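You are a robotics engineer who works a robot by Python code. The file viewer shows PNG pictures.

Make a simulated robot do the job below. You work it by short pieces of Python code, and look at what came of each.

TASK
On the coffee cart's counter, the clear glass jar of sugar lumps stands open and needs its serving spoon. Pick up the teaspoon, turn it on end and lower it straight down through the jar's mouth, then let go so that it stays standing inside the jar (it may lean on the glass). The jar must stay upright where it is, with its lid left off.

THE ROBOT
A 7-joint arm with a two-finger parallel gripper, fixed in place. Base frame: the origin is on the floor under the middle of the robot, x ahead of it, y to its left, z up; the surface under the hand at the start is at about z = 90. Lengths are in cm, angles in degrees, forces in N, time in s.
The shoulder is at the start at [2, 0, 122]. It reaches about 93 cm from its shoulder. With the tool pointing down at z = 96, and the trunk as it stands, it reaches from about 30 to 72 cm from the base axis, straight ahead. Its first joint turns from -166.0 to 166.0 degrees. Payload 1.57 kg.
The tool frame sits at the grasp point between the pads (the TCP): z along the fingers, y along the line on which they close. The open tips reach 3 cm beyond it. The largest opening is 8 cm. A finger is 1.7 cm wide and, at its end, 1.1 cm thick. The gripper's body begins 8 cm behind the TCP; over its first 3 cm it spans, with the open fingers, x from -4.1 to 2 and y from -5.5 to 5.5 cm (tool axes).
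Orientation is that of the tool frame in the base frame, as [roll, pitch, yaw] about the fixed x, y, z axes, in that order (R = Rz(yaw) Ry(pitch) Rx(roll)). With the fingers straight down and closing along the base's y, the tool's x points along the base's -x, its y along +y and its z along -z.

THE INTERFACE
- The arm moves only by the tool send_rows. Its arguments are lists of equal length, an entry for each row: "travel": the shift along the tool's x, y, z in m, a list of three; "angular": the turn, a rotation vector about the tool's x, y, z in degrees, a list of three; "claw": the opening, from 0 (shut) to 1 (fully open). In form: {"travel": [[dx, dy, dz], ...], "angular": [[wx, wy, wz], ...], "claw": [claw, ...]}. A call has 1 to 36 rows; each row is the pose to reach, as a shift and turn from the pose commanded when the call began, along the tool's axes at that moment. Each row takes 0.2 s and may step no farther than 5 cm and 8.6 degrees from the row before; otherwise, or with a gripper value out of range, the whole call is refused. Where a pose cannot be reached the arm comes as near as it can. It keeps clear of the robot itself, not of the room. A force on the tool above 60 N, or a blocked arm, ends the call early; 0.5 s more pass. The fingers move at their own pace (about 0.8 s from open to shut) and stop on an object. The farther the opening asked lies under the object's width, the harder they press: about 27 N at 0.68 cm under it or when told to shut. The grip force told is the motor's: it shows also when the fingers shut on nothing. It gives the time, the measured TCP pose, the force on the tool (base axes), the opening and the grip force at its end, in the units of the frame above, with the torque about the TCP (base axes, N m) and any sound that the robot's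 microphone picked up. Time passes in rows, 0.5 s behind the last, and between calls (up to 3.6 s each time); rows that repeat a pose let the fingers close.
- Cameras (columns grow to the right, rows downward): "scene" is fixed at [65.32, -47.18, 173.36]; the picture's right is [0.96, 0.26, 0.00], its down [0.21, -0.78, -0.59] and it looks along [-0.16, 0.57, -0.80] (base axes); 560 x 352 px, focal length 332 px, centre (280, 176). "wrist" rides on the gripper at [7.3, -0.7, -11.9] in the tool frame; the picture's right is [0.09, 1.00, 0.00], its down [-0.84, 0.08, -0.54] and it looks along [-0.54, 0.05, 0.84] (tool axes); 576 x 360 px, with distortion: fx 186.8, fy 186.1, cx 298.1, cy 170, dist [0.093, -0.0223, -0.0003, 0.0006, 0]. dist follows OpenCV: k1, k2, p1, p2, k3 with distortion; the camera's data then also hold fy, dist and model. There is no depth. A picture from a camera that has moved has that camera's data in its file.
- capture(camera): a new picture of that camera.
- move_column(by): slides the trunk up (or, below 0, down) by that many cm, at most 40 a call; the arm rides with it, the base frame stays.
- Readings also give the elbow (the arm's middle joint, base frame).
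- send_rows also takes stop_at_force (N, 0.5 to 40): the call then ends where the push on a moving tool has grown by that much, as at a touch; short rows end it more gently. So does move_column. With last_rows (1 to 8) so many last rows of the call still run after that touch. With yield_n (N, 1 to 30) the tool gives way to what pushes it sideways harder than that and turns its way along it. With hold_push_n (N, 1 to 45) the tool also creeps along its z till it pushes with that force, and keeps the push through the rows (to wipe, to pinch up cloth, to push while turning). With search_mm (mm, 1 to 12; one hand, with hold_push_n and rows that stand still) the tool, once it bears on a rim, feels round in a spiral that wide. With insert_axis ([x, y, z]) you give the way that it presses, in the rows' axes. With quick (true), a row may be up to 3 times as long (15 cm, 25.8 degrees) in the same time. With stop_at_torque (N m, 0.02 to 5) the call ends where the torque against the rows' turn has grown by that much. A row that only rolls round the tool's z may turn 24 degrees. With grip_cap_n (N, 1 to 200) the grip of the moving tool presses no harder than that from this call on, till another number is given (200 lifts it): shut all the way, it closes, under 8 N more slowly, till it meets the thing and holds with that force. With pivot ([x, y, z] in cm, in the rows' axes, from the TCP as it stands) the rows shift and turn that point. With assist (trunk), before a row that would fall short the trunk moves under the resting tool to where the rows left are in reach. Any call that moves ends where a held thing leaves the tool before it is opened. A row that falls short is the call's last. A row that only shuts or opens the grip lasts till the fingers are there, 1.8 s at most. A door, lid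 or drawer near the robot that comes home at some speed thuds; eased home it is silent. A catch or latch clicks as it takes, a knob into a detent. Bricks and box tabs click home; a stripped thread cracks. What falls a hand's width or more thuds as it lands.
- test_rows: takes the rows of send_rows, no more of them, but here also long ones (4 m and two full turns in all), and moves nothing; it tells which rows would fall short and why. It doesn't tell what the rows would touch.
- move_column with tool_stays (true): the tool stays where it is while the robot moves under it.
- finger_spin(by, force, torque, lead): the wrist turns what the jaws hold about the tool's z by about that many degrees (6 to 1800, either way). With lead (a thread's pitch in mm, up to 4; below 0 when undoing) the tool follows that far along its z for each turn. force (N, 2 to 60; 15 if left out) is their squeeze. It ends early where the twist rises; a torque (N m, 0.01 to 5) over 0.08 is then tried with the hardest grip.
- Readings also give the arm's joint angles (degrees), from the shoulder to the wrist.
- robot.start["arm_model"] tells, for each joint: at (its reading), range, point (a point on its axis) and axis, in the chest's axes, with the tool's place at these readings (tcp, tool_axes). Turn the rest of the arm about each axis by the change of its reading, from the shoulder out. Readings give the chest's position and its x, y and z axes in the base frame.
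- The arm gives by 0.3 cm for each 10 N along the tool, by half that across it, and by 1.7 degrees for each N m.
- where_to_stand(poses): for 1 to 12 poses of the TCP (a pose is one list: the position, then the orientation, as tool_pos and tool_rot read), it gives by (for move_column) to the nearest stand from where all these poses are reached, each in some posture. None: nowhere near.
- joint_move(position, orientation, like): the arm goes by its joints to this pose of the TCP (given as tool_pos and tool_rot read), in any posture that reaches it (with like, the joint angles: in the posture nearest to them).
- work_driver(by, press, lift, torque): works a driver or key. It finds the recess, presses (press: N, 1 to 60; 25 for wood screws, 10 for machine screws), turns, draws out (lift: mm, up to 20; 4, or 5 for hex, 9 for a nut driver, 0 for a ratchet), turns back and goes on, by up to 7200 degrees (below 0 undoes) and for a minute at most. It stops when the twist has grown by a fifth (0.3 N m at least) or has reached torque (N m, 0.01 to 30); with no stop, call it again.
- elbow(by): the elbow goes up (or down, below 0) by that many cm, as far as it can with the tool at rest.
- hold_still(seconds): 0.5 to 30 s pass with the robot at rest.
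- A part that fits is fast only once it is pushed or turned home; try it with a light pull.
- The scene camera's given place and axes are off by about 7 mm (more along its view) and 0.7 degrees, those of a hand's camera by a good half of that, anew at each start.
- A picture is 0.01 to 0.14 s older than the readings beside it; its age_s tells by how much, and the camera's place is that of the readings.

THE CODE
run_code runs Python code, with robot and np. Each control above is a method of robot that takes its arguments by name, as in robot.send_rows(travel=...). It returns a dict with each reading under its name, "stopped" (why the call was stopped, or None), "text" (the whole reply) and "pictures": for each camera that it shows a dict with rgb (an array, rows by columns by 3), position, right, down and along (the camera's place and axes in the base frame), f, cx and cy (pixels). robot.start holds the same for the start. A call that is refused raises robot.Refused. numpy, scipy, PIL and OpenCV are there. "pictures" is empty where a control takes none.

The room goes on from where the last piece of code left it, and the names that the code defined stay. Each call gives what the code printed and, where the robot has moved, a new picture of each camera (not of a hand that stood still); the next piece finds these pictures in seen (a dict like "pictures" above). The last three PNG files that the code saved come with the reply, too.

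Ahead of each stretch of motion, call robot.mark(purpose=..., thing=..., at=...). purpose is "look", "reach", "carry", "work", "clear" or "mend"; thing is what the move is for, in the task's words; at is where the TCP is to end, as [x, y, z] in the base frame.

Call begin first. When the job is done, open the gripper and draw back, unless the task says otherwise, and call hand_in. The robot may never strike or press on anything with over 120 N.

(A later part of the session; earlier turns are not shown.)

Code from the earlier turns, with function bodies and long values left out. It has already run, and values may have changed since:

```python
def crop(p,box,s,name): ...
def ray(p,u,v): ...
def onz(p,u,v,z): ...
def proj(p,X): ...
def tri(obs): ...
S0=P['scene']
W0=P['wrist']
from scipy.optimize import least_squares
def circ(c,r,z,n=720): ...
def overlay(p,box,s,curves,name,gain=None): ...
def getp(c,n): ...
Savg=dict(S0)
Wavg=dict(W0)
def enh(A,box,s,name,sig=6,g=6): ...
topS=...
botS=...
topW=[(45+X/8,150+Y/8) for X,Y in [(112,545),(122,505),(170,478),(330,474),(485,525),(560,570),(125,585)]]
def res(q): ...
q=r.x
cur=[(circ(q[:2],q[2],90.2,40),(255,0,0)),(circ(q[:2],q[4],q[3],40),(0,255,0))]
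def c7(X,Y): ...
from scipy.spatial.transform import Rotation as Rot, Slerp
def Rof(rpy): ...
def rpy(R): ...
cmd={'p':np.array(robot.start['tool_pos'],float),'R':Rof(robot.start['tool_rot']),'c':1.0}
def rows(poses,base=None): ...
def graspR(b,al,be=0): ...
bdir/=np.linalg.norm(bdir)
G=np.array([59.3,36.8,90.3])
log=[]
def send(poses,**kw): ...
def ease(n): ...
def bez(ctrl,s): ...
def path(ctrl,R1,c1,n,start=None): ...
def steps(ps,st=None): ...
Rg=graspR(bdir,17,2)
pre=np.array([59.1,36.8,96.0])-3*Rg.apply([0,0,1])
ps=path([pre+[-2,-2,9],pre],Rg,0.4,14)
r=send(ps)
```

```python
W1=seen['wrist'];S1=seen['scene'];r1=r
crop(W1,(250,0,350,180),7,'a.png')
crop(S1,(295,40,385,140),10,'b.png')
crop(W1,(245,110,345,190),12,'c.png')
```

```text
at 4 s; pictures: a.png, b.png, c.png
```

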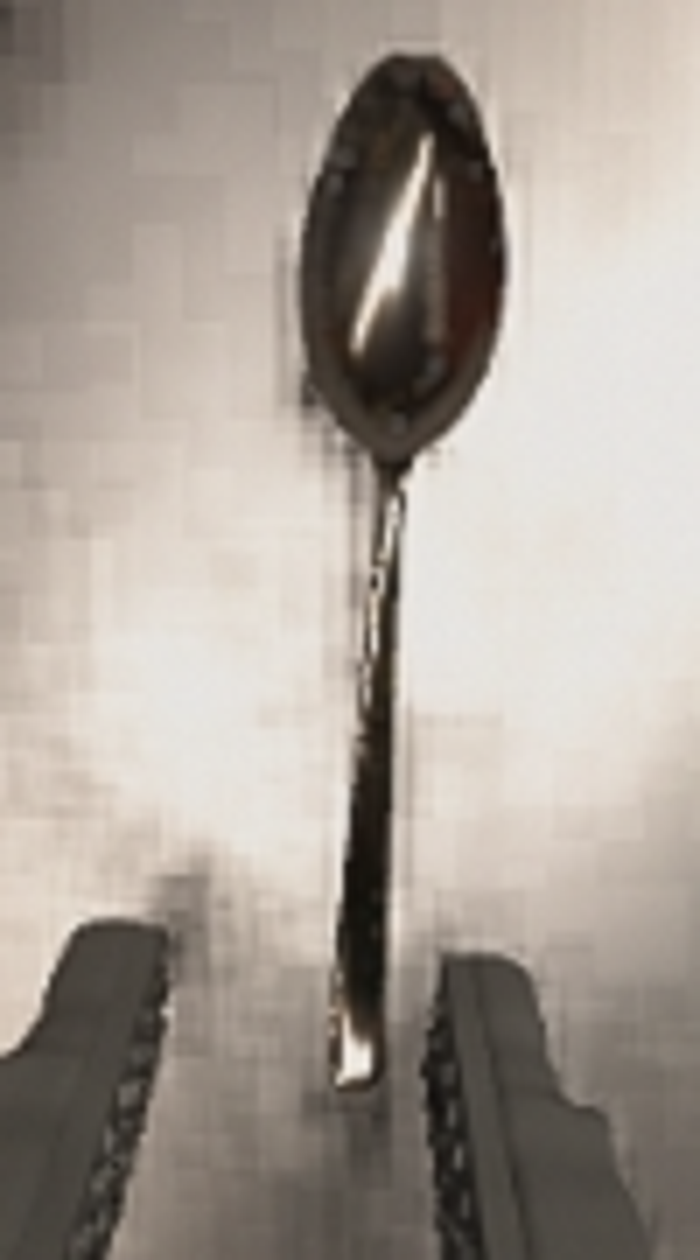

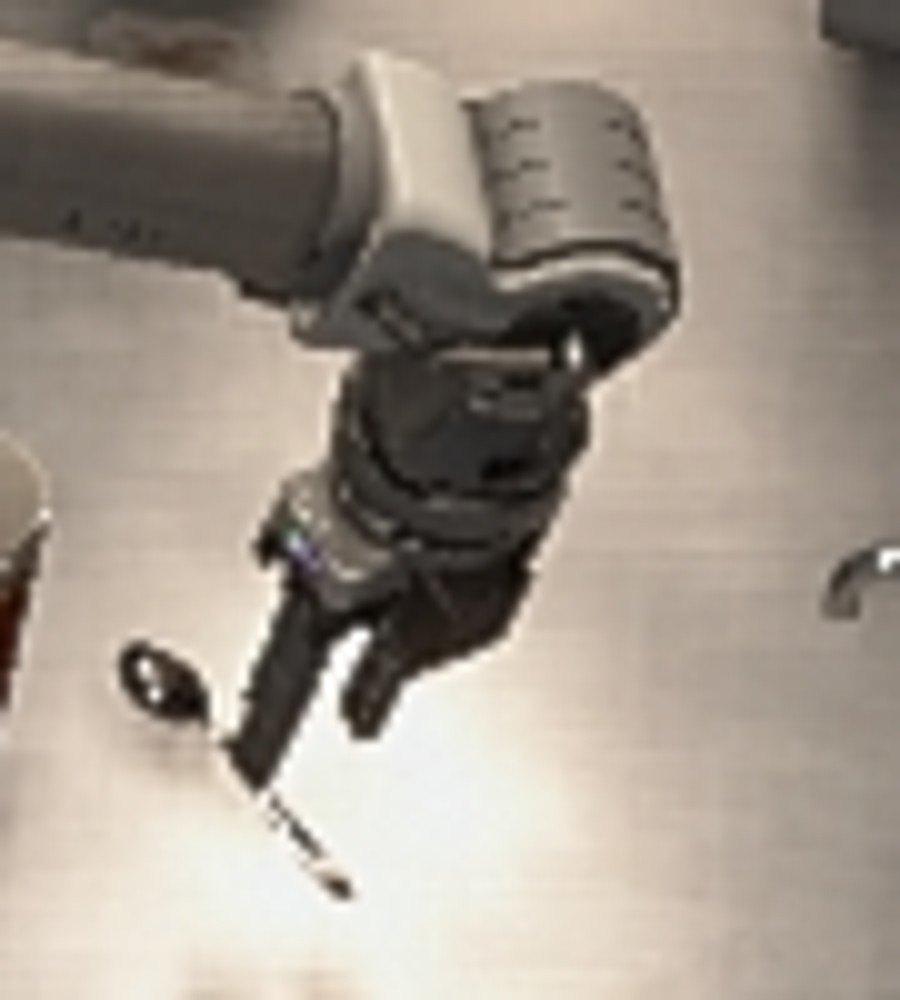

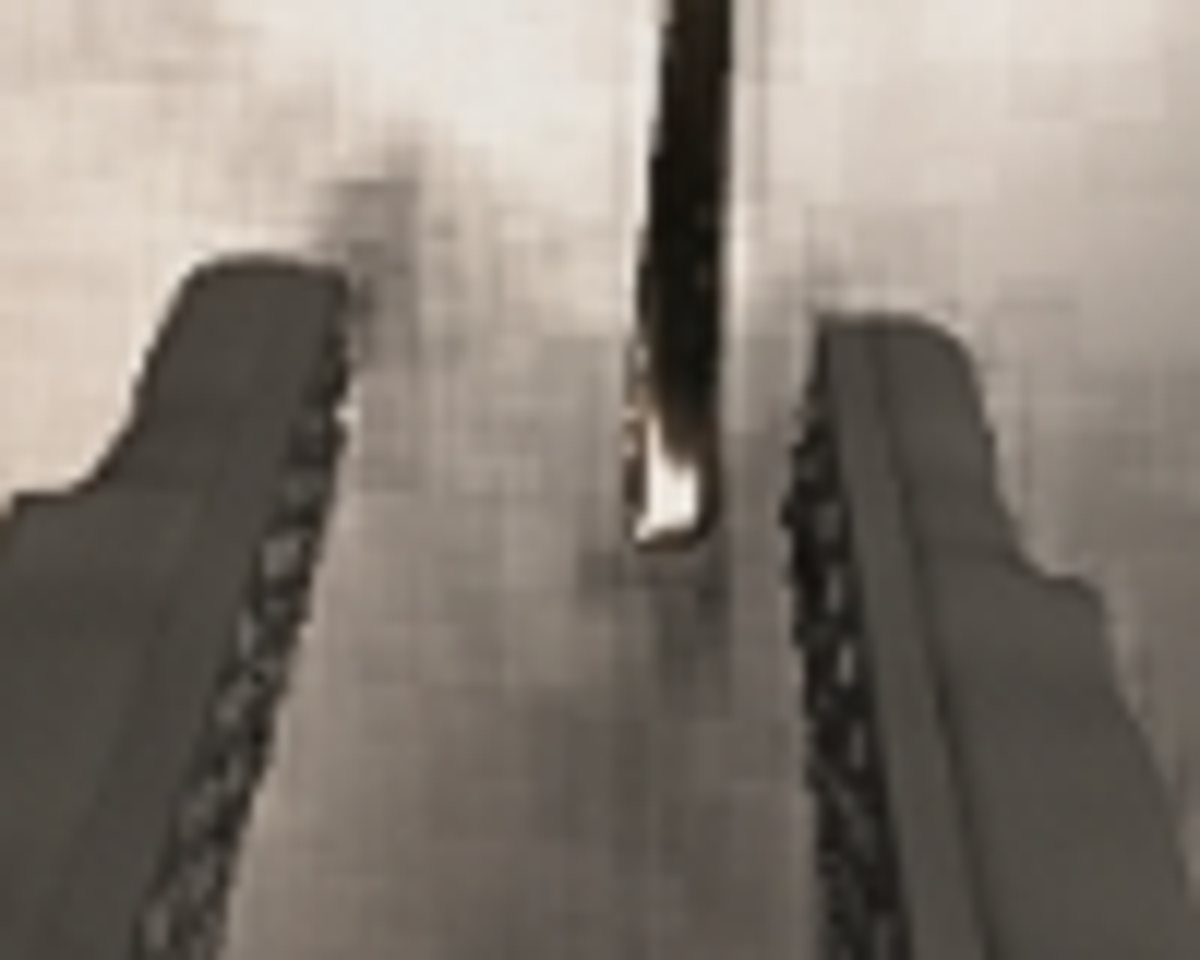

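```python
def pose(r): return np.array(r['tool_pos'],float),Rof(r['tool_rot'])
def adj(p,dp,dr):
    M=np.stack([p['right'],p['down'],p['along']],1)
    o=dict(p);o['position']=np.array(p['position'])+M@dp
    M2=M@Rot.from_rotvec(np.radians(dr)).as_matrix()
    o['right'],o['down'],o['along']=M2.T;return o
T0=pose(robot.start);T1=pose(r1)
def tp(T,v): return T[0]+T[1].apply(v)
cams={'S':S0,'W0':W0,'W1':W1}
known=[('W0',tp(T0,[.85,-4,3]),(244.7,129.7),1),('W0',tp(T0,[-.85,-4,3]),(245.8,145.8),1.5),('W0',tp(T0,[.85,4,3]),(341.2,139.2),1),('W0',tp(T0,[-.85,4,3]),(337.5,154.7),1.5),
 ('W1',tp(T1,[.85,-1.6,3]),(245+347/12,110+268/12),1),('W1',tp(T1,[.85,1.6,3]),(245+820/12,110+315/12),1),('W1',tp(T1,[-.85,1.6,3]),(245+783/12,110+515/12),1.5),
 ('S',tp(T0,[0,-4.9,3]),(205+410/8,877/8),.8),('S',tp(T0,[0,4.1,3]),(205+492/8,692/8),.8),
 ('S',tp(T1,[0,-2.4,3]),(295+24.3,40+77.2),1),('S',tp(T1,[0,1.9,3]),(295+35.8,40+72.3),1.2)]
pts={'n1':[('S',918/3,715/3),('W0',40+775/5,80+393/5)],'n2':[('S',880/3,846/3),('W0',40+478/5,80+357/5)],'n3':[('S',734/3,798/3),('W0',40+320/5,80+88/5)],'n4':[('S',786/3,677/3),('W0',40+717/5,80+135/5)],
 'neck':[('S',315.5,111.8),('W0',350+435/8,70+628/8),('W1',250+393/7,465/7)],
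 'tip':[('S',307.9,104.5),('W1',250+418/7,55/7)],
 'end':[('S',329.8,129.7),('W1',245+665/12,110+548/12)],
 'lumps':[('S',326,291),('W0',40+528/5,80+510/5)],
 'cup':[('S',287.5,89.8),('W0',350+750/8,70+385/8)]}
names=list(pts)
X0=np.array([tri([(cams[c],u,v) for c,u,v in pts[n]])[0] for n in names]);print(dict(zip(names,X0.tolist())))
def getc(q): return {k:(adj(p,q[0:3],q[3:6]) if k=='S' else adj(p,q[6:9],q[9:12])) for k,p in cams.items()}
def res(q):
    C=getc(q);o=[q[0:3]/[.5,.5,.8],q[3:6]/.5,q[6:9]/.35,q[9:12]/.35,[q[12]/.2]]
    for c,X,uv,s in known:
        zt=(T0 if np.linalg.norm(X-T0[0])<10 else T1)[1].apply([0,0,1])
        o.append((proj(C[c],X+zt*q[12])[0]-uv)/s)
    for n,X in zip(names,q[13:].reshape(-1,3)):
        for c,u,v in pts[n]: o.append((proj(C[c],X)[0]-[u,v])/.7)
    return np.concatenate(o)
f=least_squares(res,np.r_[np.zeros(13),X0.ravel()]);cal=f.x
np.set_printoptions(suppress=True,precision=2)
print(cal[:13],np.sqrt(np.mean(f.fun**2)));print(f.fun[13:35])
cov=np.linalg.inv(f.jac.T@f.jac);sd=np.sqrt(np.diag(cov))[13:].reshape(-1,3)
for n,X,s in zip(names,cal[13:].reshape(-1,3),sd): print(n,X,s)
C=getc(cal)
for z in (90.2,90.6,91): print(z,onz(C['W1'],245+665/12,110+548/12,z),onz(C['W1'],250+393/7,465/7,z+.6),onz(C['W1'],250+418/7,55/7,z+.6))
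```

```text
{'n1': [61.61, -7.06, 91.19], 'n2': [61.05, -19.57, 91.28], 'n3': [48.65, -19.38, 93.15], 'n4': [49.18, -6.65, 91.54], 'neck': [54.22, 42.48, 90.97], 'tip': [50.73, 45.9, 90.6], 'end': [60.79, 36.09, 90.0], 'lumps': [69.34, -19.79, 91.9], 'cup': [44.25, 39.61, 100.97]}
[ 0.01  0.    0.04 -0.06  0.4   0.09  0.51  0.29  0.33 -0.22 -0.29 -0.07
  0.05] 0.5251503763165601
[ 1.18  0.28  0.9   1.84  0.57 -0.55 -0.02  1.05 -0.14 -0.32 -1.12 -0.83
 -0.41  0.31 -0.19 -0.42 -0.23  0.23  0.14 -0.4  -0.52 -0.09]
n1 [62.25 -6.91 91.01] [0.25 0.22 0.42]
n2 [ 61.62 -19.49  91.23] [0.27 0.28 0.43]
n3 [ 49.22 -19.22  93.  ] [0.23 0.29 0.41]
n4 [49.8  -6.44 91.31] [0.21 0.22 0.41]
neck [54.91 42.55 90.9 ] [0.1  0.14 0.39]
tip [51.64 45.72 90.81] [0.19 0.25 0.6 ]
end [61.56 36.15 89.93] [0.11 0.1  0.42]
lumps [ 69.94 -19.71  91.86] [0.31 0.28 0.44]
cup [ 44.9   40.34 100.33] [0.17 0.46 0.57]
90.2 [61.53 36.18 90.2 ] [54.92 42.55 90.8 ] [51.64 45.72 90.8 ]
90.6 [61.45 36.21 90.6 ] [54.96 42.47 91.2 ] [51.74 45.58 91.2 ]
91 [61.36 36.25 91.  ] [55.   42.39 91.6 ] [51.84 45.43 91.6 ]
at 4 s; pictures: none, as the robot has not moved
```

```python
END=np.array([61.53,36.18,90.0]);TIP=np.array([51.64,45.72,90.8])
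bd=(TIP-END)[:2];bd/=np.linalg.norm(bd)
def rot2(v,a): a=np.radians(a);return np.array([v[0]*np.cos(a)-v[1]*np.sin(a),v[0]*np.sin(a)+v[1]*np.cos(a)])
def gp(al,be,de,h):
    R=graspR(rot2(bd,-de),al,be)
    corner=END+np.r_[bd*0.45,h]
    return corner-R.apply([-.8,0,3]),R
for al,be,de in [(20,3,5),(20,3,7),(20,4,4),(20,2,8),(22,3,8),(18,3,4),(22,4,6)]:
    a,R=gp(al,be,de,1);b,_=gp(al,be,de,-.6);w=b-22.5*R.apply([0,0,1])
    print(al,be,de,b,w,np.linalg.norm(w-[1.93,-.13,122]).round(1),robot.test_rows(**rows([(a,R,.25),(b,R,.25)]))['text'][:140])
```

```text
20 3 5 [61.26 36.18 92.49] [ 65.48  29.65 113.6 ] 70.7 every row is in reach
20 3 7 [61.25 36.18 92.49] [ 65.24  29.5  113.6 ] 70.4 every row is in reach
20 4 4 [61.23 36.14 92.49] [ 65.29  29.44 113.58] 70.4 every row is in reach
20 2 8 [61.29 36.21 92.49] [ 65.45  29.69 113.62] 70.7 every row is in reach
22 3 8 [61.31 36.09 92.48] [ 65.65  28.78 113.31] 70.5 every row is in reach
18 3 4 [61.2  36.26 92.5 ] [ 65.02  30.35 113.87] 70.5 every row is in reach
22 4 6 [61.29 36.06 92.47] [ 65.59  28.67 113.28] 70.4 every row is in reach
at 4 s; pictures: scene, wrist
```

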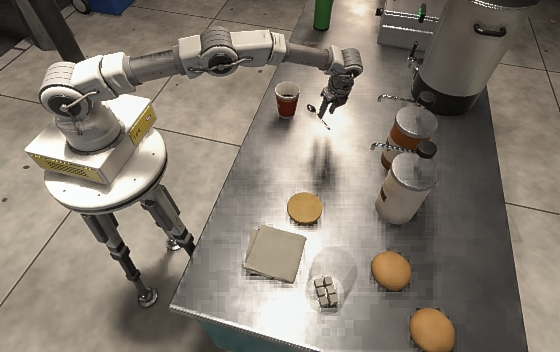

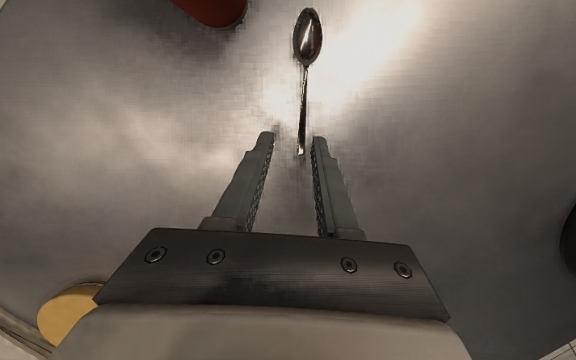

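```python
AL,BE,DE=20,3.5,7
a,Rg=gp(AL,BE,DE,1.0)
ps=path([a+[0,0,1.5],a],Rg,0.27,7)
print(a,steps(ps),robot.test_rows(**rows(ps))['text'])
robot.mark(purpose='reach',thing='teaspoon',at=(a-[0,0,1]).round(1).tolist())
r2=send(ps)
W2=robot.capture(camera='wrist')['pictures']['wrist'];S2=robot.capture(camera='scene')['pictures']['scene']
crop(W2,(230,0,370,190),6,'a.png');crop(S2,(295,50,395,145),10,'b.png')
```

```text
[61.23 36.16 94.09] (np.float64(1.1989374158948007), np.float64(1.3365739053000745)) every row is in reach
t: 5.3
tool_pos: [61.18, 36.27, 94.03]
tool_rot: [176.5, -19.9, 130.1]
ft_force: [-0.1, 0.3, 0.4]
torque: [-0.05, 0.0, 0.0]
gripper_width: 2.27
gripper_force: 0.0
joint angles: [-23.9, 84.3, 5.4, 23.6, 15.3, 74.6, 70.7]
elbow: [35.04, 15.1, 122.36]
joints allow a turn about the tool's z of: [100.0, -250.0]
trunk travel left (down, up): [-40.0, 8.0]
chest position: [-0.07, -0.13, 121.99]
chest axes: [[1.0, 0.0, 0.0], [0.0, 1.0, 0.0], [0.0, 0.0, 1.0]]
at 5 s; pictures: scene, wrist, a.png, b.png
```

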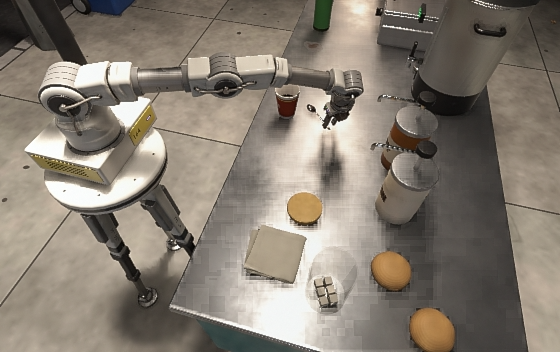

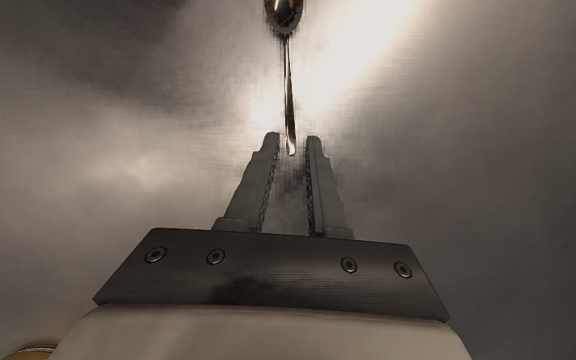

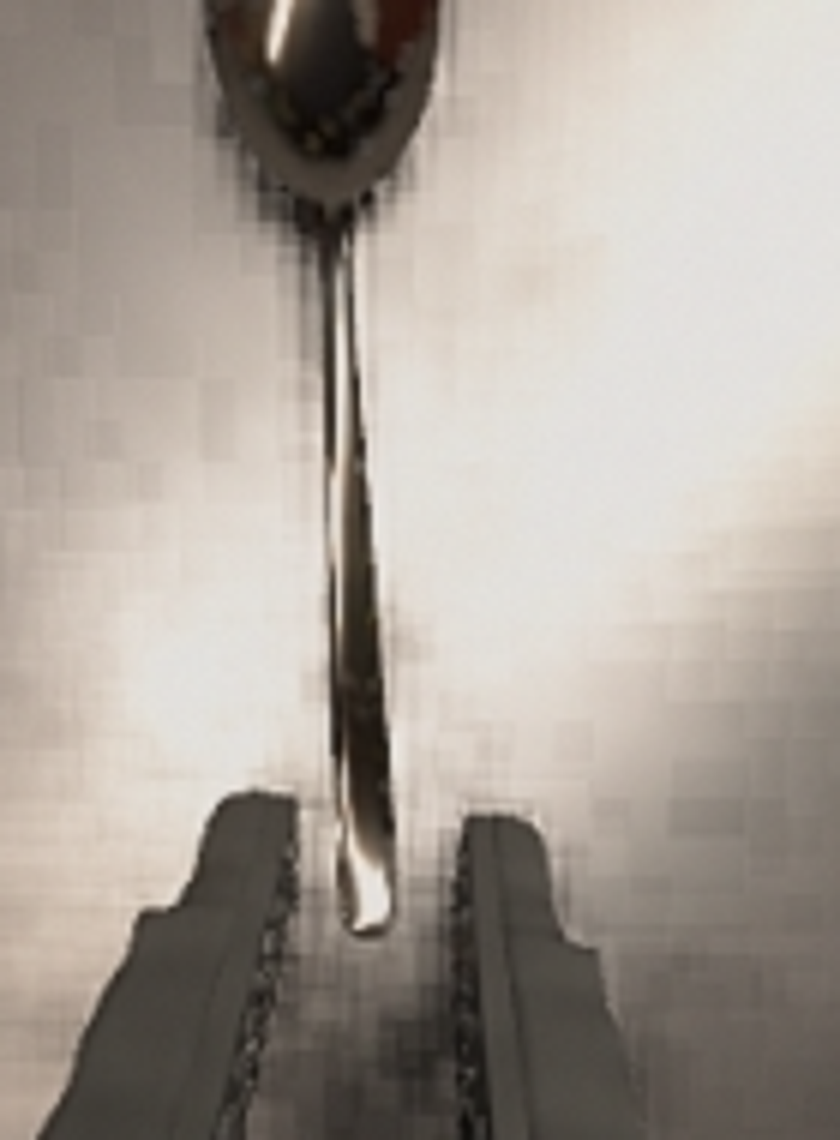

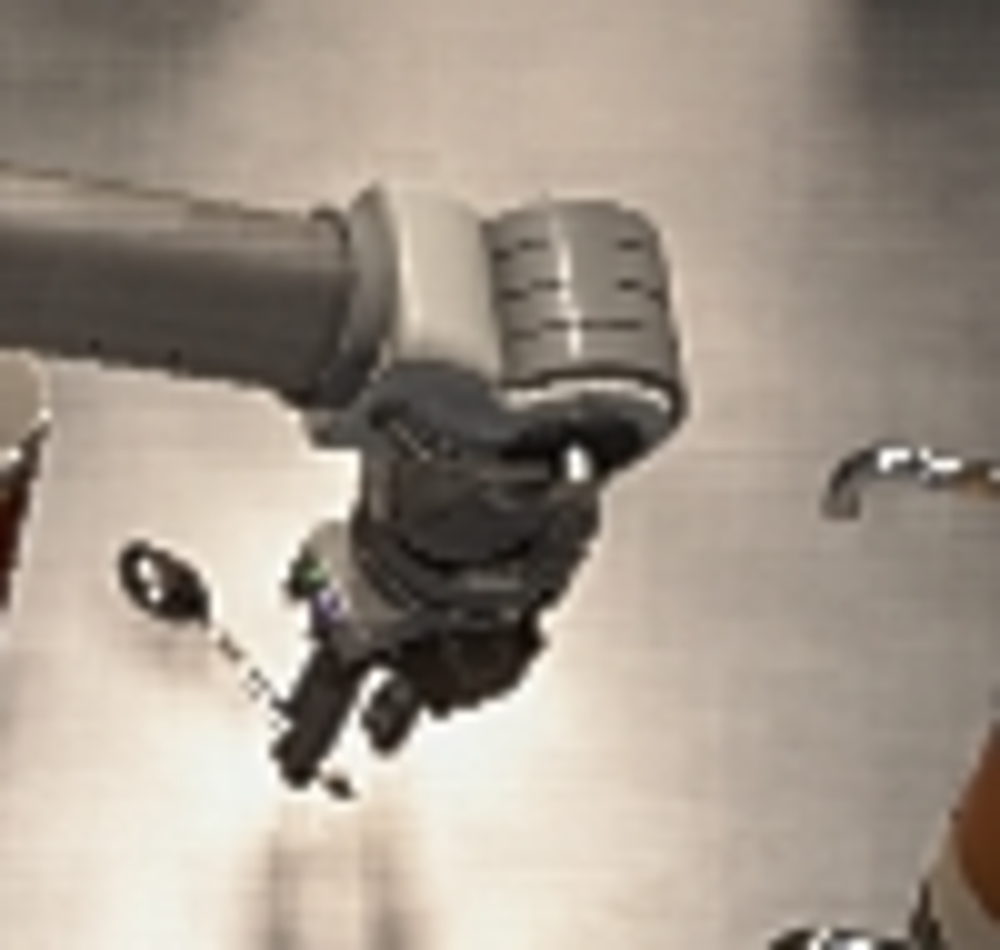

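```python
Wc=lambda p: adj(p,cal[6:9],cal[9:12]);Sc=lambda p: adj(p,cal[0:3],cal[3:6])
print('end',onz(Wc(W2),230+368/6,938/6,90.15),'neck',tri([(Wc(W2),230+337/6,215/6),(Wc(W1),250+393/7,465/7),(Sc(S0),315.5,111.8)]))
T2=pose(r2);print('corner',tp(T2,[-.8,0,3]))
p0=cmd['p'].copy()
dz=np.r_[0.25,0.5,np.arange(0.62,1.75,0.12)]
ps=[(p0+[0,0,-d],Rg,0.25) for d in dz]
robot.mark(purpose='reach',thing='teaspoon',at=(p0-[0,0,1]).round(1).tolist())
r3=send(ps,stop_at_force=3)
T3=pose(r3);print('corner',tp(T3,[-.8,0,3]))
W3=robot.capture(camera='wrist')['pictures']['wrist'];crop(W3,(245,100,345,180),10,'a.png')
```

```text
end [61.56 36.06 90.15] neck (array([54.97, 42.47, 91.02]), [0.05, 0.05, 0.02])
corner [61.15 36.59 90.94]
t: 7.1
tool_pos: [61.21, 36.08, 93.19]
tool_rot: [176.5, -19.9, 130.1]
ft_force: [0.2, 0.0, 0.2]
torque: [-0.04, 0.04, -0.02]
gripper_width: 2.07
gripper_force: 0.0
joint angles: [-24.1, 85.9, 5.3, 21.5, 15.3, 75.1, 70.8]
elbow: [35.15, 15.11, 121.17]
joints allow a turn about the tool's z of: [100.0, -250.0]
trunk travel left (down, up): [-40.0, 8.0]
chest position: [-0.07, -0.13, 121.99]
chest axes: [[1.0, 0.0, 0.0], [0.0, 1.0, 0.0], [0.0, 0.0, 1.0]]
stopped in row 7: the force on the tool changed by as much as was asked; the commanded pose now lies on the row's line, as far along as the tool got
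corner [61.18 36.4  90.1 ]
at 7 s; pictures: scene, wrist, a.png
```

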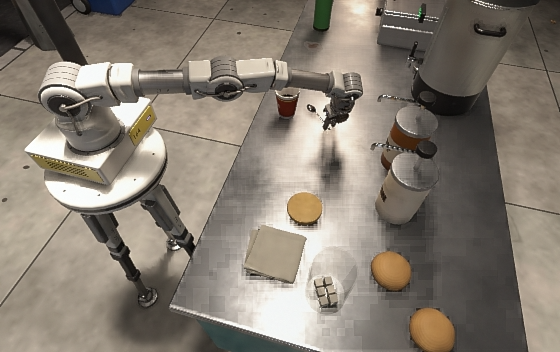

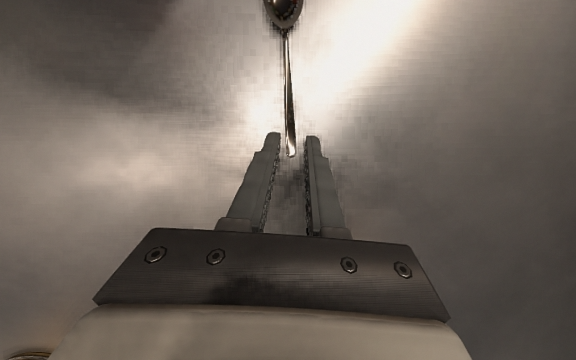

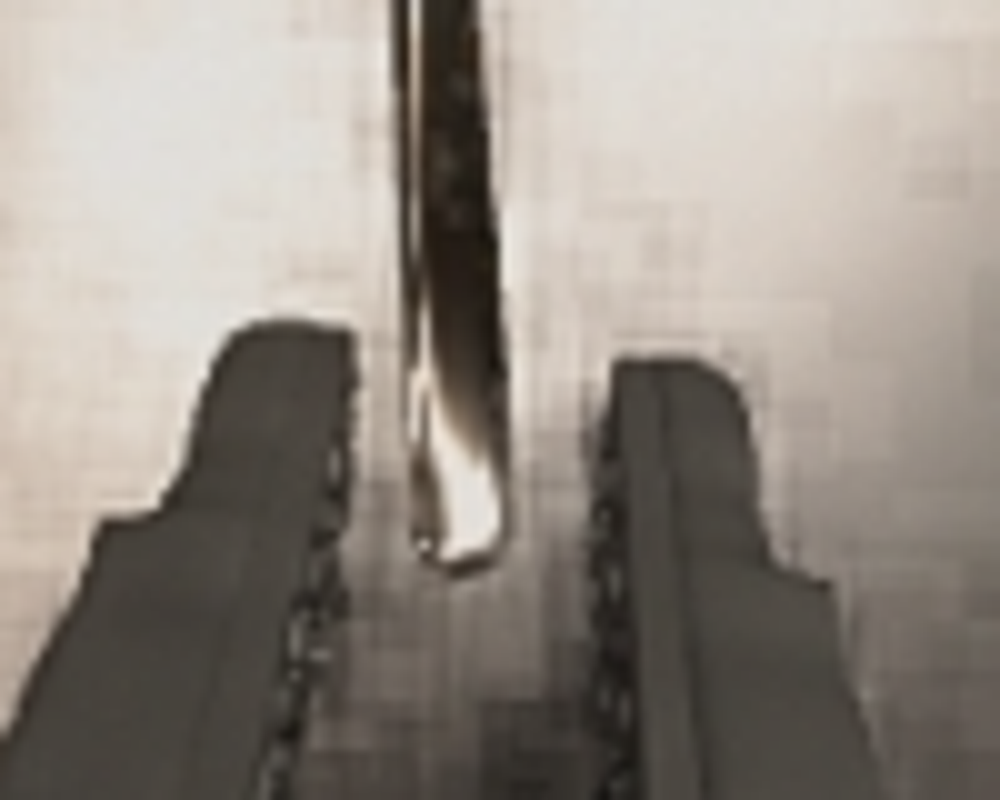

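```python
cmd['R']=Rg;cmd['p']=np.array([p0[0],p0[1],r3['tool_pos'][2]])
p1=cmd['p']+[0,0,-0.1]
ps=[(p1,Rg,c) for c in (0.18,0.11,0.04,0,0)]
r4=send(ps)
W4=robot.capture(camera='wrist')['pictures']['wrist'];crop(W4,(240,0,350,180),6,'a.png')
```

```text
t: 8.5
tool_pos: [61.16, 36.03, 93.15]
tool_rot: [176.5, -19.9, 130.1]
ft_force: [-1.1, -0.9, 2.1]
mean force: [-1.09, -0.57, 2.38]
torque: [-0.03, 0.08, 0.04]
gripper_width: 0.84
gripper_force: 19.9
joint angles: [-24.0, 86.0, 5.3, 21.4, 15.3, 75.2, 70.8]
elbow: [34.65, 15.08, 120.77]
joints allow a turn about the tool's z of: [100.0, -250.0]
trunk travel left (down, up): [-40.0, 8.0]
chest position: [-0.09, -0.14, 121.99]
chest axes: [[1.0, 0.0, 0.0002], [0.0, 1.0, 0.0001], [-0.0002, -0.0001, 1.0]]
at 9 s; pictures: scene, wrist, a.png
```

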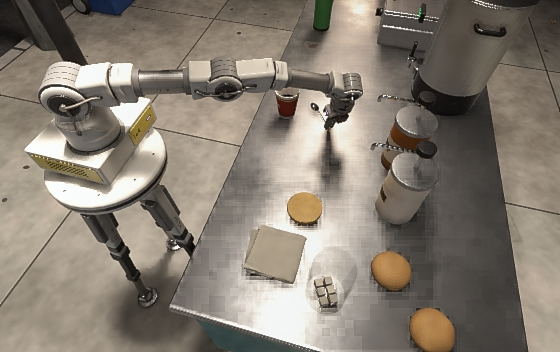

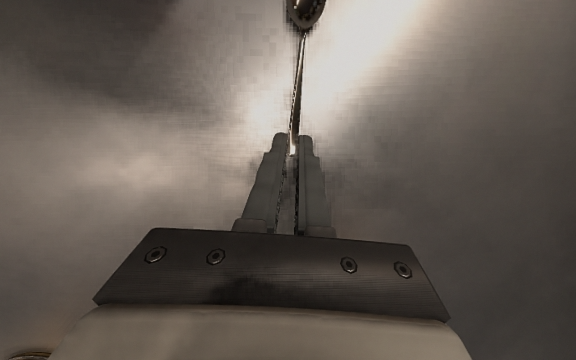

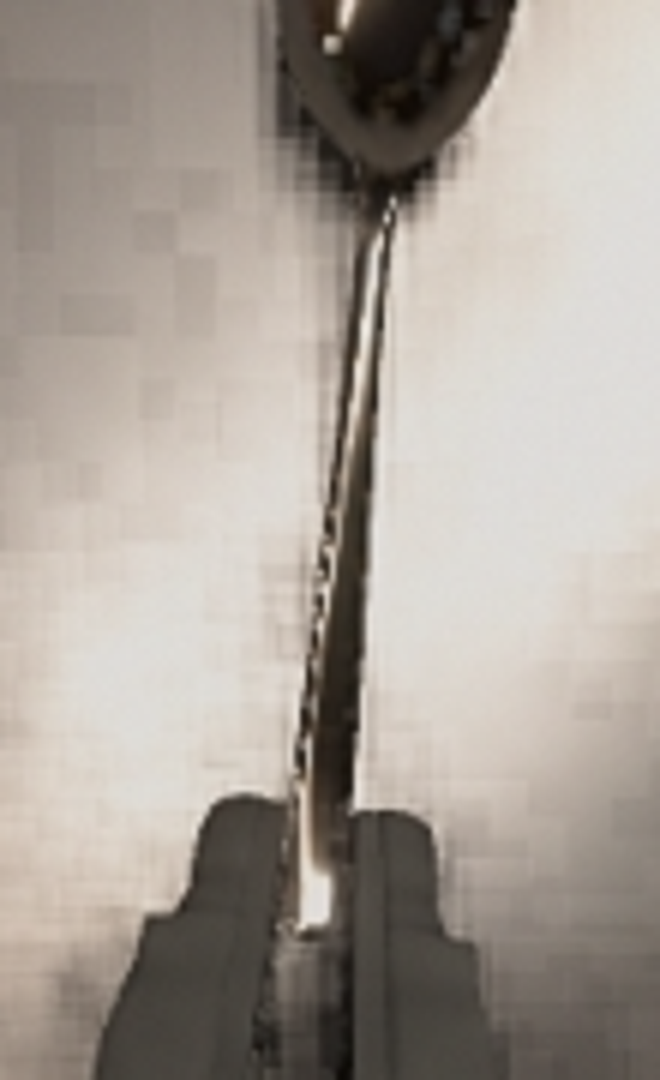

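```python
up=cmd['p']+[-1.5,-1.0,7]
ps=path([cmd['p']+[0,0,3.5],up],Rg,0,7)
print(steps(ps),robot.test_rows(**rows(ps))['text'])
robot.mark(purpose='carry',thing='teaspoon',at=up.round(1).tolist())
r5=send(ps)
W5=robot.capture(camera='wrist')['pictures']['wrist'];S5=robot.capture(camera='scene')['pictures']['scene']
crop(W5,(240,0,350,180),6,'a.png');crop(S5,(285,40,385,140),10,'b.png')
crop(Savg,(300,265,350,320),20,'c.png')
```

```text
(np.float64(1.6084739121444531), np.float64(0.0)) every row is in reach
t: 10.4
tool_pos: [59.74, 35.17, 100.07]
tool_rot: [176.5, -19.7, 130.1]
ft_force: [0.2, -0.9, -0.7]
torque: [-0.04, -0.04, 0.01]
gripper_width: 0.84
gripper_force: 20.7
joint angles: [-22.8, 70.3, 5.7, 42.1, 15.6, 70.2, 69.7]
elbow: [34.13, 13.71, 130.64]
joints allow a turn about the tool's z of: [110.0, -260.0]
trunk travel left (down, up): [-40.0, 8.0]
chest position: [-0.07, -0.13, 121.99]
chest axes: [[1.0, 0.0, 0.0], [0.0, 1.0, 0.0], [0.0, 0.0, 1.0]]
at 10 s; pictures: scene, wrist, a.png, b.png, c.png
```

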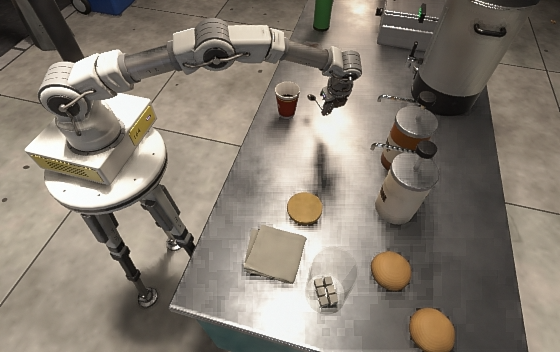

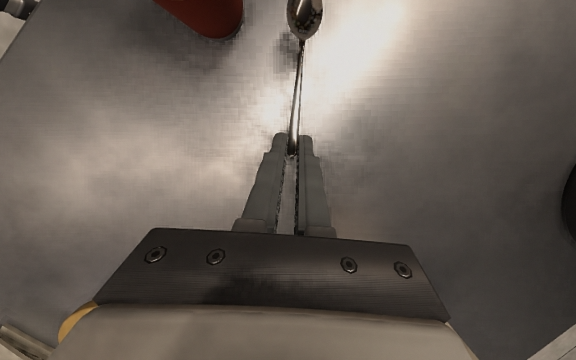

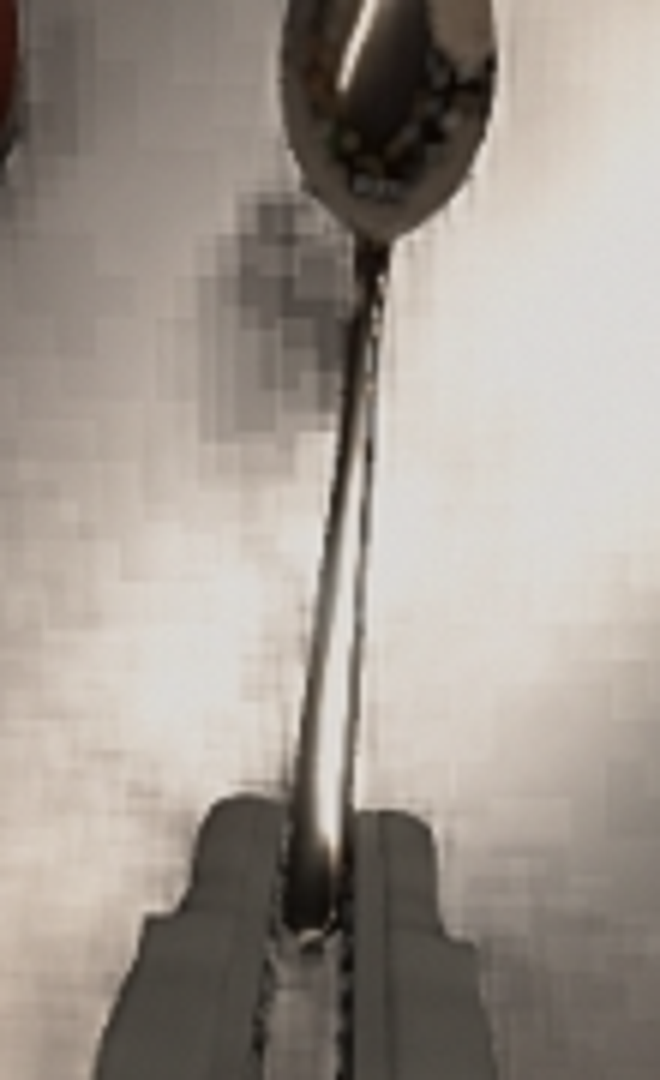

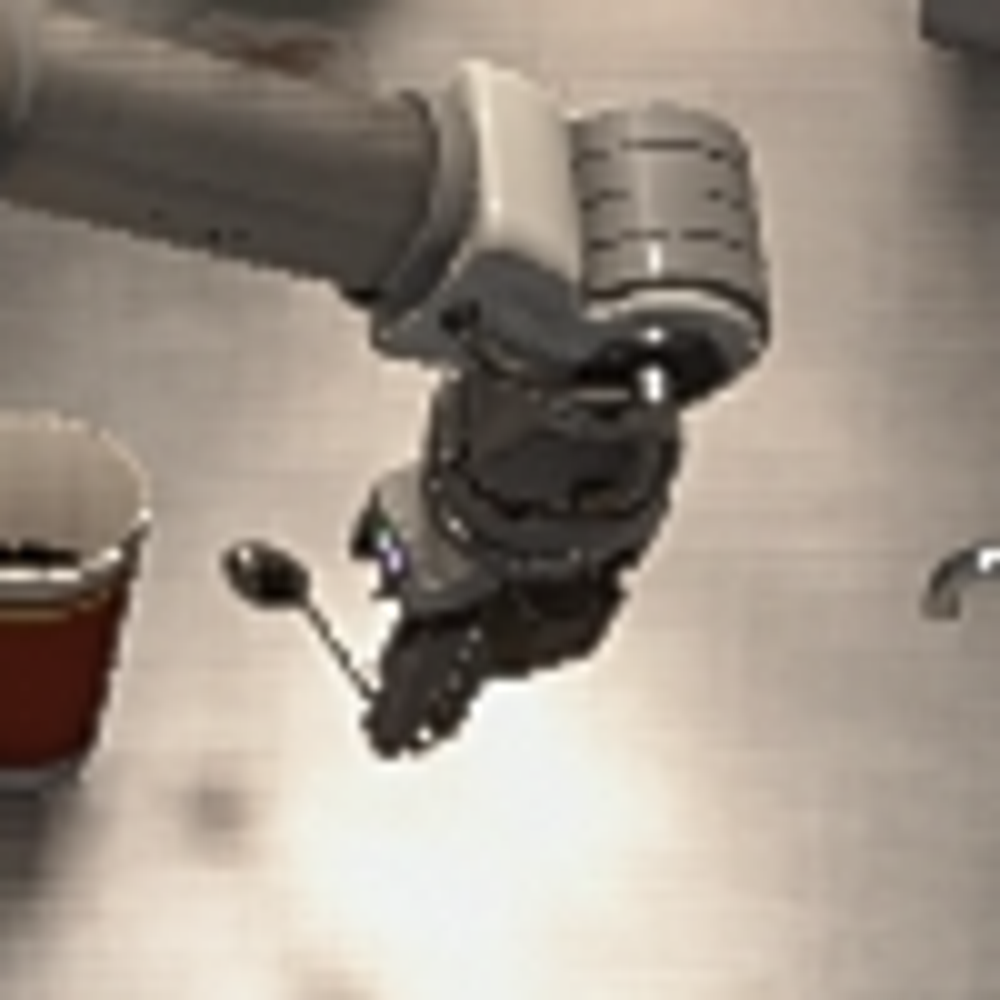

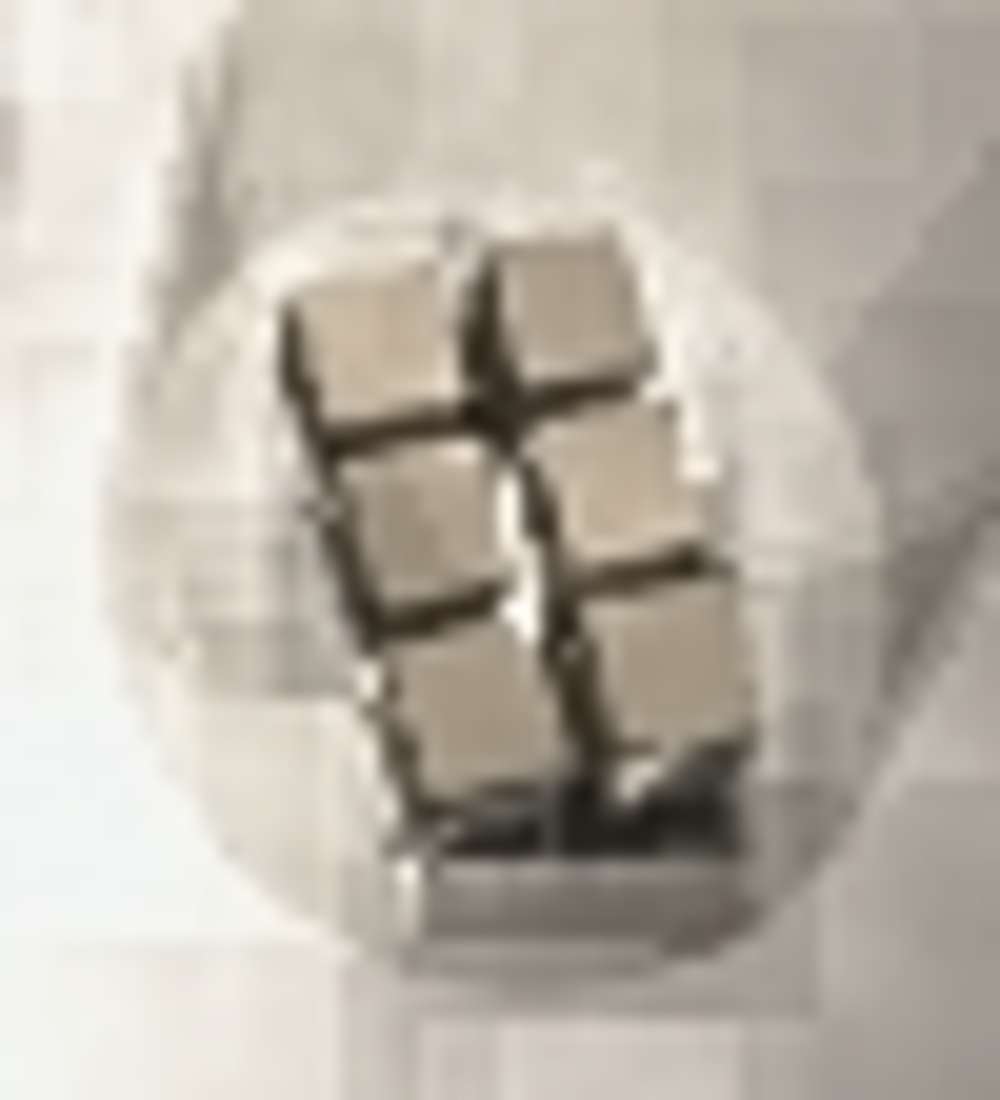

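```python
T4=pose(r4);T5=pose(r5)
def totool(T,X): return T[1].inv().apply(np.array(X)-T[0])
nk,e=tri([(Wc(W5),240+374/6,243/6),(Sc(S5),285+30.3,40+59.5)]);print('neck',nk,e,totool(T5,nk))
print('neck before',totool(T4,onz(Wc(W4),240+383/6,182/6,91.0)),'end before',totool(T4,onz(Wc(W4),240+312/6,935/6,90.2)))
# by length constraint
E=totool(T4,onz(Wc(W4),240+312/6,935/6,90.2));L1=np.linalg.norm(totool(T4,onz(Wc(W4),240+383/6,182/6,91.0))-E);print(L1)
def bylen(W,T,u,v,E,L):
    o,d=ray(Wc(W),u,v);o=totool(T,o);d=T[1].inv().apply(d)
    b=(o-E)@d;c=(o-E)@(o-E)-L*L;D=b*b-c
    return [o+d*(-b+s*np.sqrt(max(D,0))) for s in (1,-1)]
print(bylen(W5,T5,240+374/6,243/6,E,L1))
for nm,W in (('r5',r5['pictures'].get('wrist')),('W5',W5),('seen',seen['wrist'])):
    if W is not None:
        g=W['rgb'].mean(2);print(nm,[int((g[y,285:325]<70).sum()) for y in range(30,46)])
for X,Y in [(290,295),(612,232),(758,735),(437,805)]: print(onz(Sc(S0),300+X/20,265+Y/20,92.1))
def resj(q):
    out=[]
    for p,pts_,z,rr in ((Sc(S0),topS,q[3],q[2]),(Sc(S0),botS,90.1,q[2]),(Wc(W0),topW,q[3],q[2])):
        uv=proj(p,circ(q[:2],rr,z,4000))
        for a in pts_: out.append(np.min(np.linalg.norm(uv-a,axis=1)))
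    return out
fj=least_squares(resj,[70,-19.7,4.9,106],diff_step=3e-4);print(fj.x,np.round(fj.fun,1))
```

```text
neck [54.48 42.31 96.69] [0.06, 0.06] [7.19 0.2  6.19]
neck before [7.65 0.35 5.09] end before [-1.1   0.22  2.76]
9.046074984464997
[array([7.15, 0.24, 6.47]), array([ 7.02,  0.14, -1.24])]
W5 [25, 25, 23, 20, 18, 15, 12, 7, 5, 7, 8, 6, 6, 6, 6, 5]
seen [25, 25, 23, 20, 18, 13, 11, 6, 5, 7, 7, 6, 6, 6, 6, 5]
[ 66.7  -17.81  92.1 ]
[ 70.41 -15.99  92.1 ]
[ 73.12 -21.55  92.1 ]
[ 69.59 -23.33  92.1 ]
[ 69.96 -19.67   4.93 106.01] [1.1 0.6 0.6 1.  1.1 0.5 0.2 0.5 0.3 0.3 0.4 0.8 0.8 0.6 0.3 0.9 0.2 0.2
 0.7 0.4 0.3 0.1 0.2 0.  0.  0.2 0.3]
at 10 s; pictures: none, as the robot has not moved
```

```python
JC=np.array([69.96,-19.67]);PSI=26.
def jarR(th,psi=PSI):
    th,psi=np.radians([th,psi])
    z=np.array([np.cos(th)*np.cos(psi),np.cos(th)*np.sin(psi),-np.sin(th)]);x=np.array([-np.sin(th)*np.cos(psi),-np.sin(th)*np.sin(psi),-np.cos(th)])
    return Rot.from_matrix(np.stack([x,np.cross(z,x),z],1))
u=np.array([np.cos(np.radians(PSI)),np.sin(np.radians(PSI))]);vv=np.array([-u[1],u[0]])
tipT=np.array([11.2,0.25,8.7])
Rj=jarR(27)
over=np.r_[JC+2.3*u,109.0]-Rj.apply(tipT)
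ps=path([cmd['p']+[0,-3,16],np.array([55,-8,127]),over],Rj,0,28)
print(over,steps(ps))
for p,R,c in ps[::2]+[ps[-1]]:
    t=p+R.apply(tipT);w=p-22.5*R.apply([0,0,1])
    print(p,'tip',t,'cup',np.linalg.norm(t[:2]-[44.9,40.3]).round(1),'jar',np.linalg.norm(t[:2]-JC).round(1),'wrist',w,np.linalg.norm(w-[2,0,122]).round(1))
print(robot.test_rows(**rows(ps+[(over-[0,0,18.5],jarR(29),0)]))['text'])
```

```text
[ 69.74 -20.06 122.93] (np.float64(4.2565750209243545), np.float64(5.959999739535684))
[ 59.73  35.13 100.24] tip [51.62 45.91 95.87] cup 8.8 jar 68.1 wrist [ 63.5   28.38 121.37] 67.7
[ 59.72  34.82 101.42] tip [51.5  45.34 96.65] cup 8.3 jar 67.6 wrist [ 62.87  28.36 122.75] 67.2
[ 59.66  33.85 103.67] tip [51.29 43.85 98.11] cup 7.3 jar 66.2 wrist [ 61.57  27.91 125.29] 65.9
[ 59.5   31.66 106.76] tip [ 51.07  40.88 100.06] cup 6.2 jar 63.4 wrist [ 59.56  26.38 128.63] 63.7
[ 59.27  27.79 110.36] tip [ 51.    36.   102.27] cup 7.5 jar 58.8 wrist [ 56.92  23.14 132.25] 60.5
[ 59.05  22.1  114.08] tip [ 51.31  29.12 104.49] cup 12.9 jar 52.2 wrist [ 53.9   17.9  135.58] 56.6
[ 59.05  14.9  117.53] tip [ 52.26  20.66 106.49] cup 21.0 jar 44.0 wrist [ 50.95  10.83 138.12] 52.7
[ 59.5    6.91 120.36] tip [ 54.06  11.45 108.07] cup 30.3 jar 34.9 wrist [ 48.57   2.59 139.54] 49.8
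[ 60.57  -0.94 122.35] tip [ 56.75   2.53 109.14] cup 39.6 jar 25.8 wrist [ 47.18  -5.89 139.74] 48.9
[ 62.28  -7.81 123.45] tip [ 60.17  -5.18 109.68] cup 48.0 jar 17.5 wrist [ 46.99 -13.64 138.89] 50.0
[ 64.44 -13.16 123.78] tip [ 63.93 -11.11 109.76] cup 54.8 jar 10.5 wrist [ 47.83 -19.95 137.36] 52.3
[ 66.68 -16.82 123.61] tip [ 67.49 -15.14 109.54] cup 59.9 jar 5.2 wrist [ 49.27 -24.51 135.6 ] 55.0
[ 68.54 -18.98 123.24] tip [ 70.29 -17.49 109.24] cup 63.1 jar 2.2 wrist [ 50.71 -27.35 134.11] 57.2
[ 69.6  -19.94 122.97] tip [ 71.83 -18.54 109.03] cup 64.7 jar 2.2 wrist [ 51.6  -28.68 133.26] 58.4
[ 69.74 -20.06 122.93] tip [ 72.03 -18.66 109.  ] cup 64.9 jar 2.3 wrist [ 51.72 -28.84 133.14] 58.6
every row is in reach
at 10 s; pictures: scene, wrist
```

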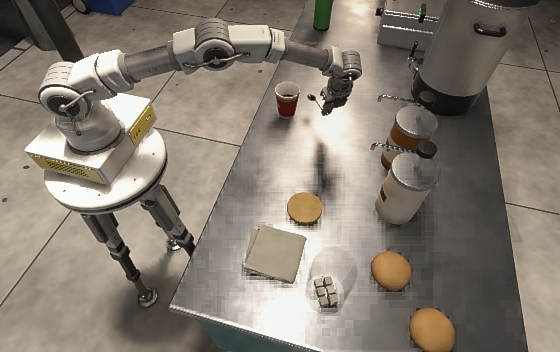

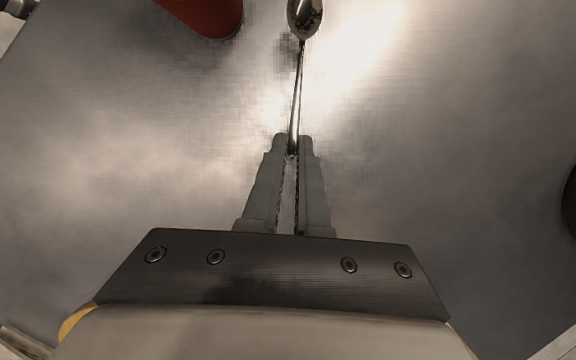

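```python
ps=path([cmd['p']+[1.5,0,24],np.array([56,-6,123.5]),over],Rj,0,28)
print(steps(ps))
for p,R,c in ps[2:16:1]:
    t=p+R.apply(tipT);print(p,'tip',t,'cup',np.linalg.norm(t[:2]-[44.9,40.3]).round(1))
tr=robot.test_rows(**rows(ps))['text'];print(tr)
assert 'every row' in tr
robot.mark(purpose='carry',thing='teaspoon',at=over.round(1).tolist())
r6=send(ps)
W6=robot.capture(camera='wrist')['pictures']['wrist'];S6=robot.capture(camera='scene')['pictures']['scene']
crop(W6,(240,0,350,180),6,'a.png');crop(S6,(270,190,390,330),8,'b.png')
```

```text
(np.float64(4.190626541839677), np.float64(5.959999739535684))
[ 59.84  35.06 102.05] tip [51.62 45.59 97.28] cup 8.5
[ 59.91  34.87 103.48] tip [51.61 45.16 98.35] cup 8.3
[ 59.97  34.47 105.19] tip [51.6  44.47 99.62] cup 7.9
[ 60.02  33.78 107.1 ] tip [ 51.59  43.43 101.  ] cup 7.4
[ 60.04  32.73 109.13] tip [ 51.6   41.95 102.43] cup 6.9
[ 60.04  31.24 111.19] tip [ 51.65  39.99 103.82] cup 6.8
[ 60.01  29.27 113.21] tip [ 51.74  37.49 105.13] cup 7.4
[ 59.97  26.82 115.12] tip [ 51.92  34.45 106.29] cup 9.1
[ 59.94  23.88 116.85] tip [ 52.2   30.9  107.26] cup 11.9
[ 59.94  20.51 118.38] tip [ 52.62  26.91 108.05] cup 15.5
[ 60.    16.79 119.67] tip [ 53.21  22.55 108.63] cup 19.6
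[ 60.15  12.82 120.72] tip [ 53.99  17.96 109.03] cup 24.1
[ 60.41   8.72 121.55] tip [ 54.96  13.26 109.26] cup 28.8
[ 60.81   4.61 122.16] tip [ 56.15   8.6  109.37] cup 33.6
every row is in reach
t: 13.8
tool_pos: [59.96, 15.86, 119.95]
tool_rot: [162.3, 17.1, 159.0]
ft_force: [-0.6, -0.9, -0.3]
torque: [0.01, 0.01, 0.03]
gripper_width: 0.06
gripper_force: 0.0
joint angles: [-9.8, 26.7, 5.1, 90.0, 4.4, 39.6, 29.3]
elbow: [20.78, 3.68, 152.73]
joints allow a turn about the tool's z of: [180.0, -240.0]
trunk travel left (down, up): [-40.0, 8.0]
chest position: [-0.01, -0.05, 121.93]
chest axes: [[1.0, -0.0001, 0.0006], [0.0001, 1.0, 0.0012], [-0.0006, -0.0012, 1.0]]
heard: thud
stopped in row 15: the held thing left the tool; the commanded pose is now the measured one
at 14 s; pictures: scene, wrist, a.png, b.png
```

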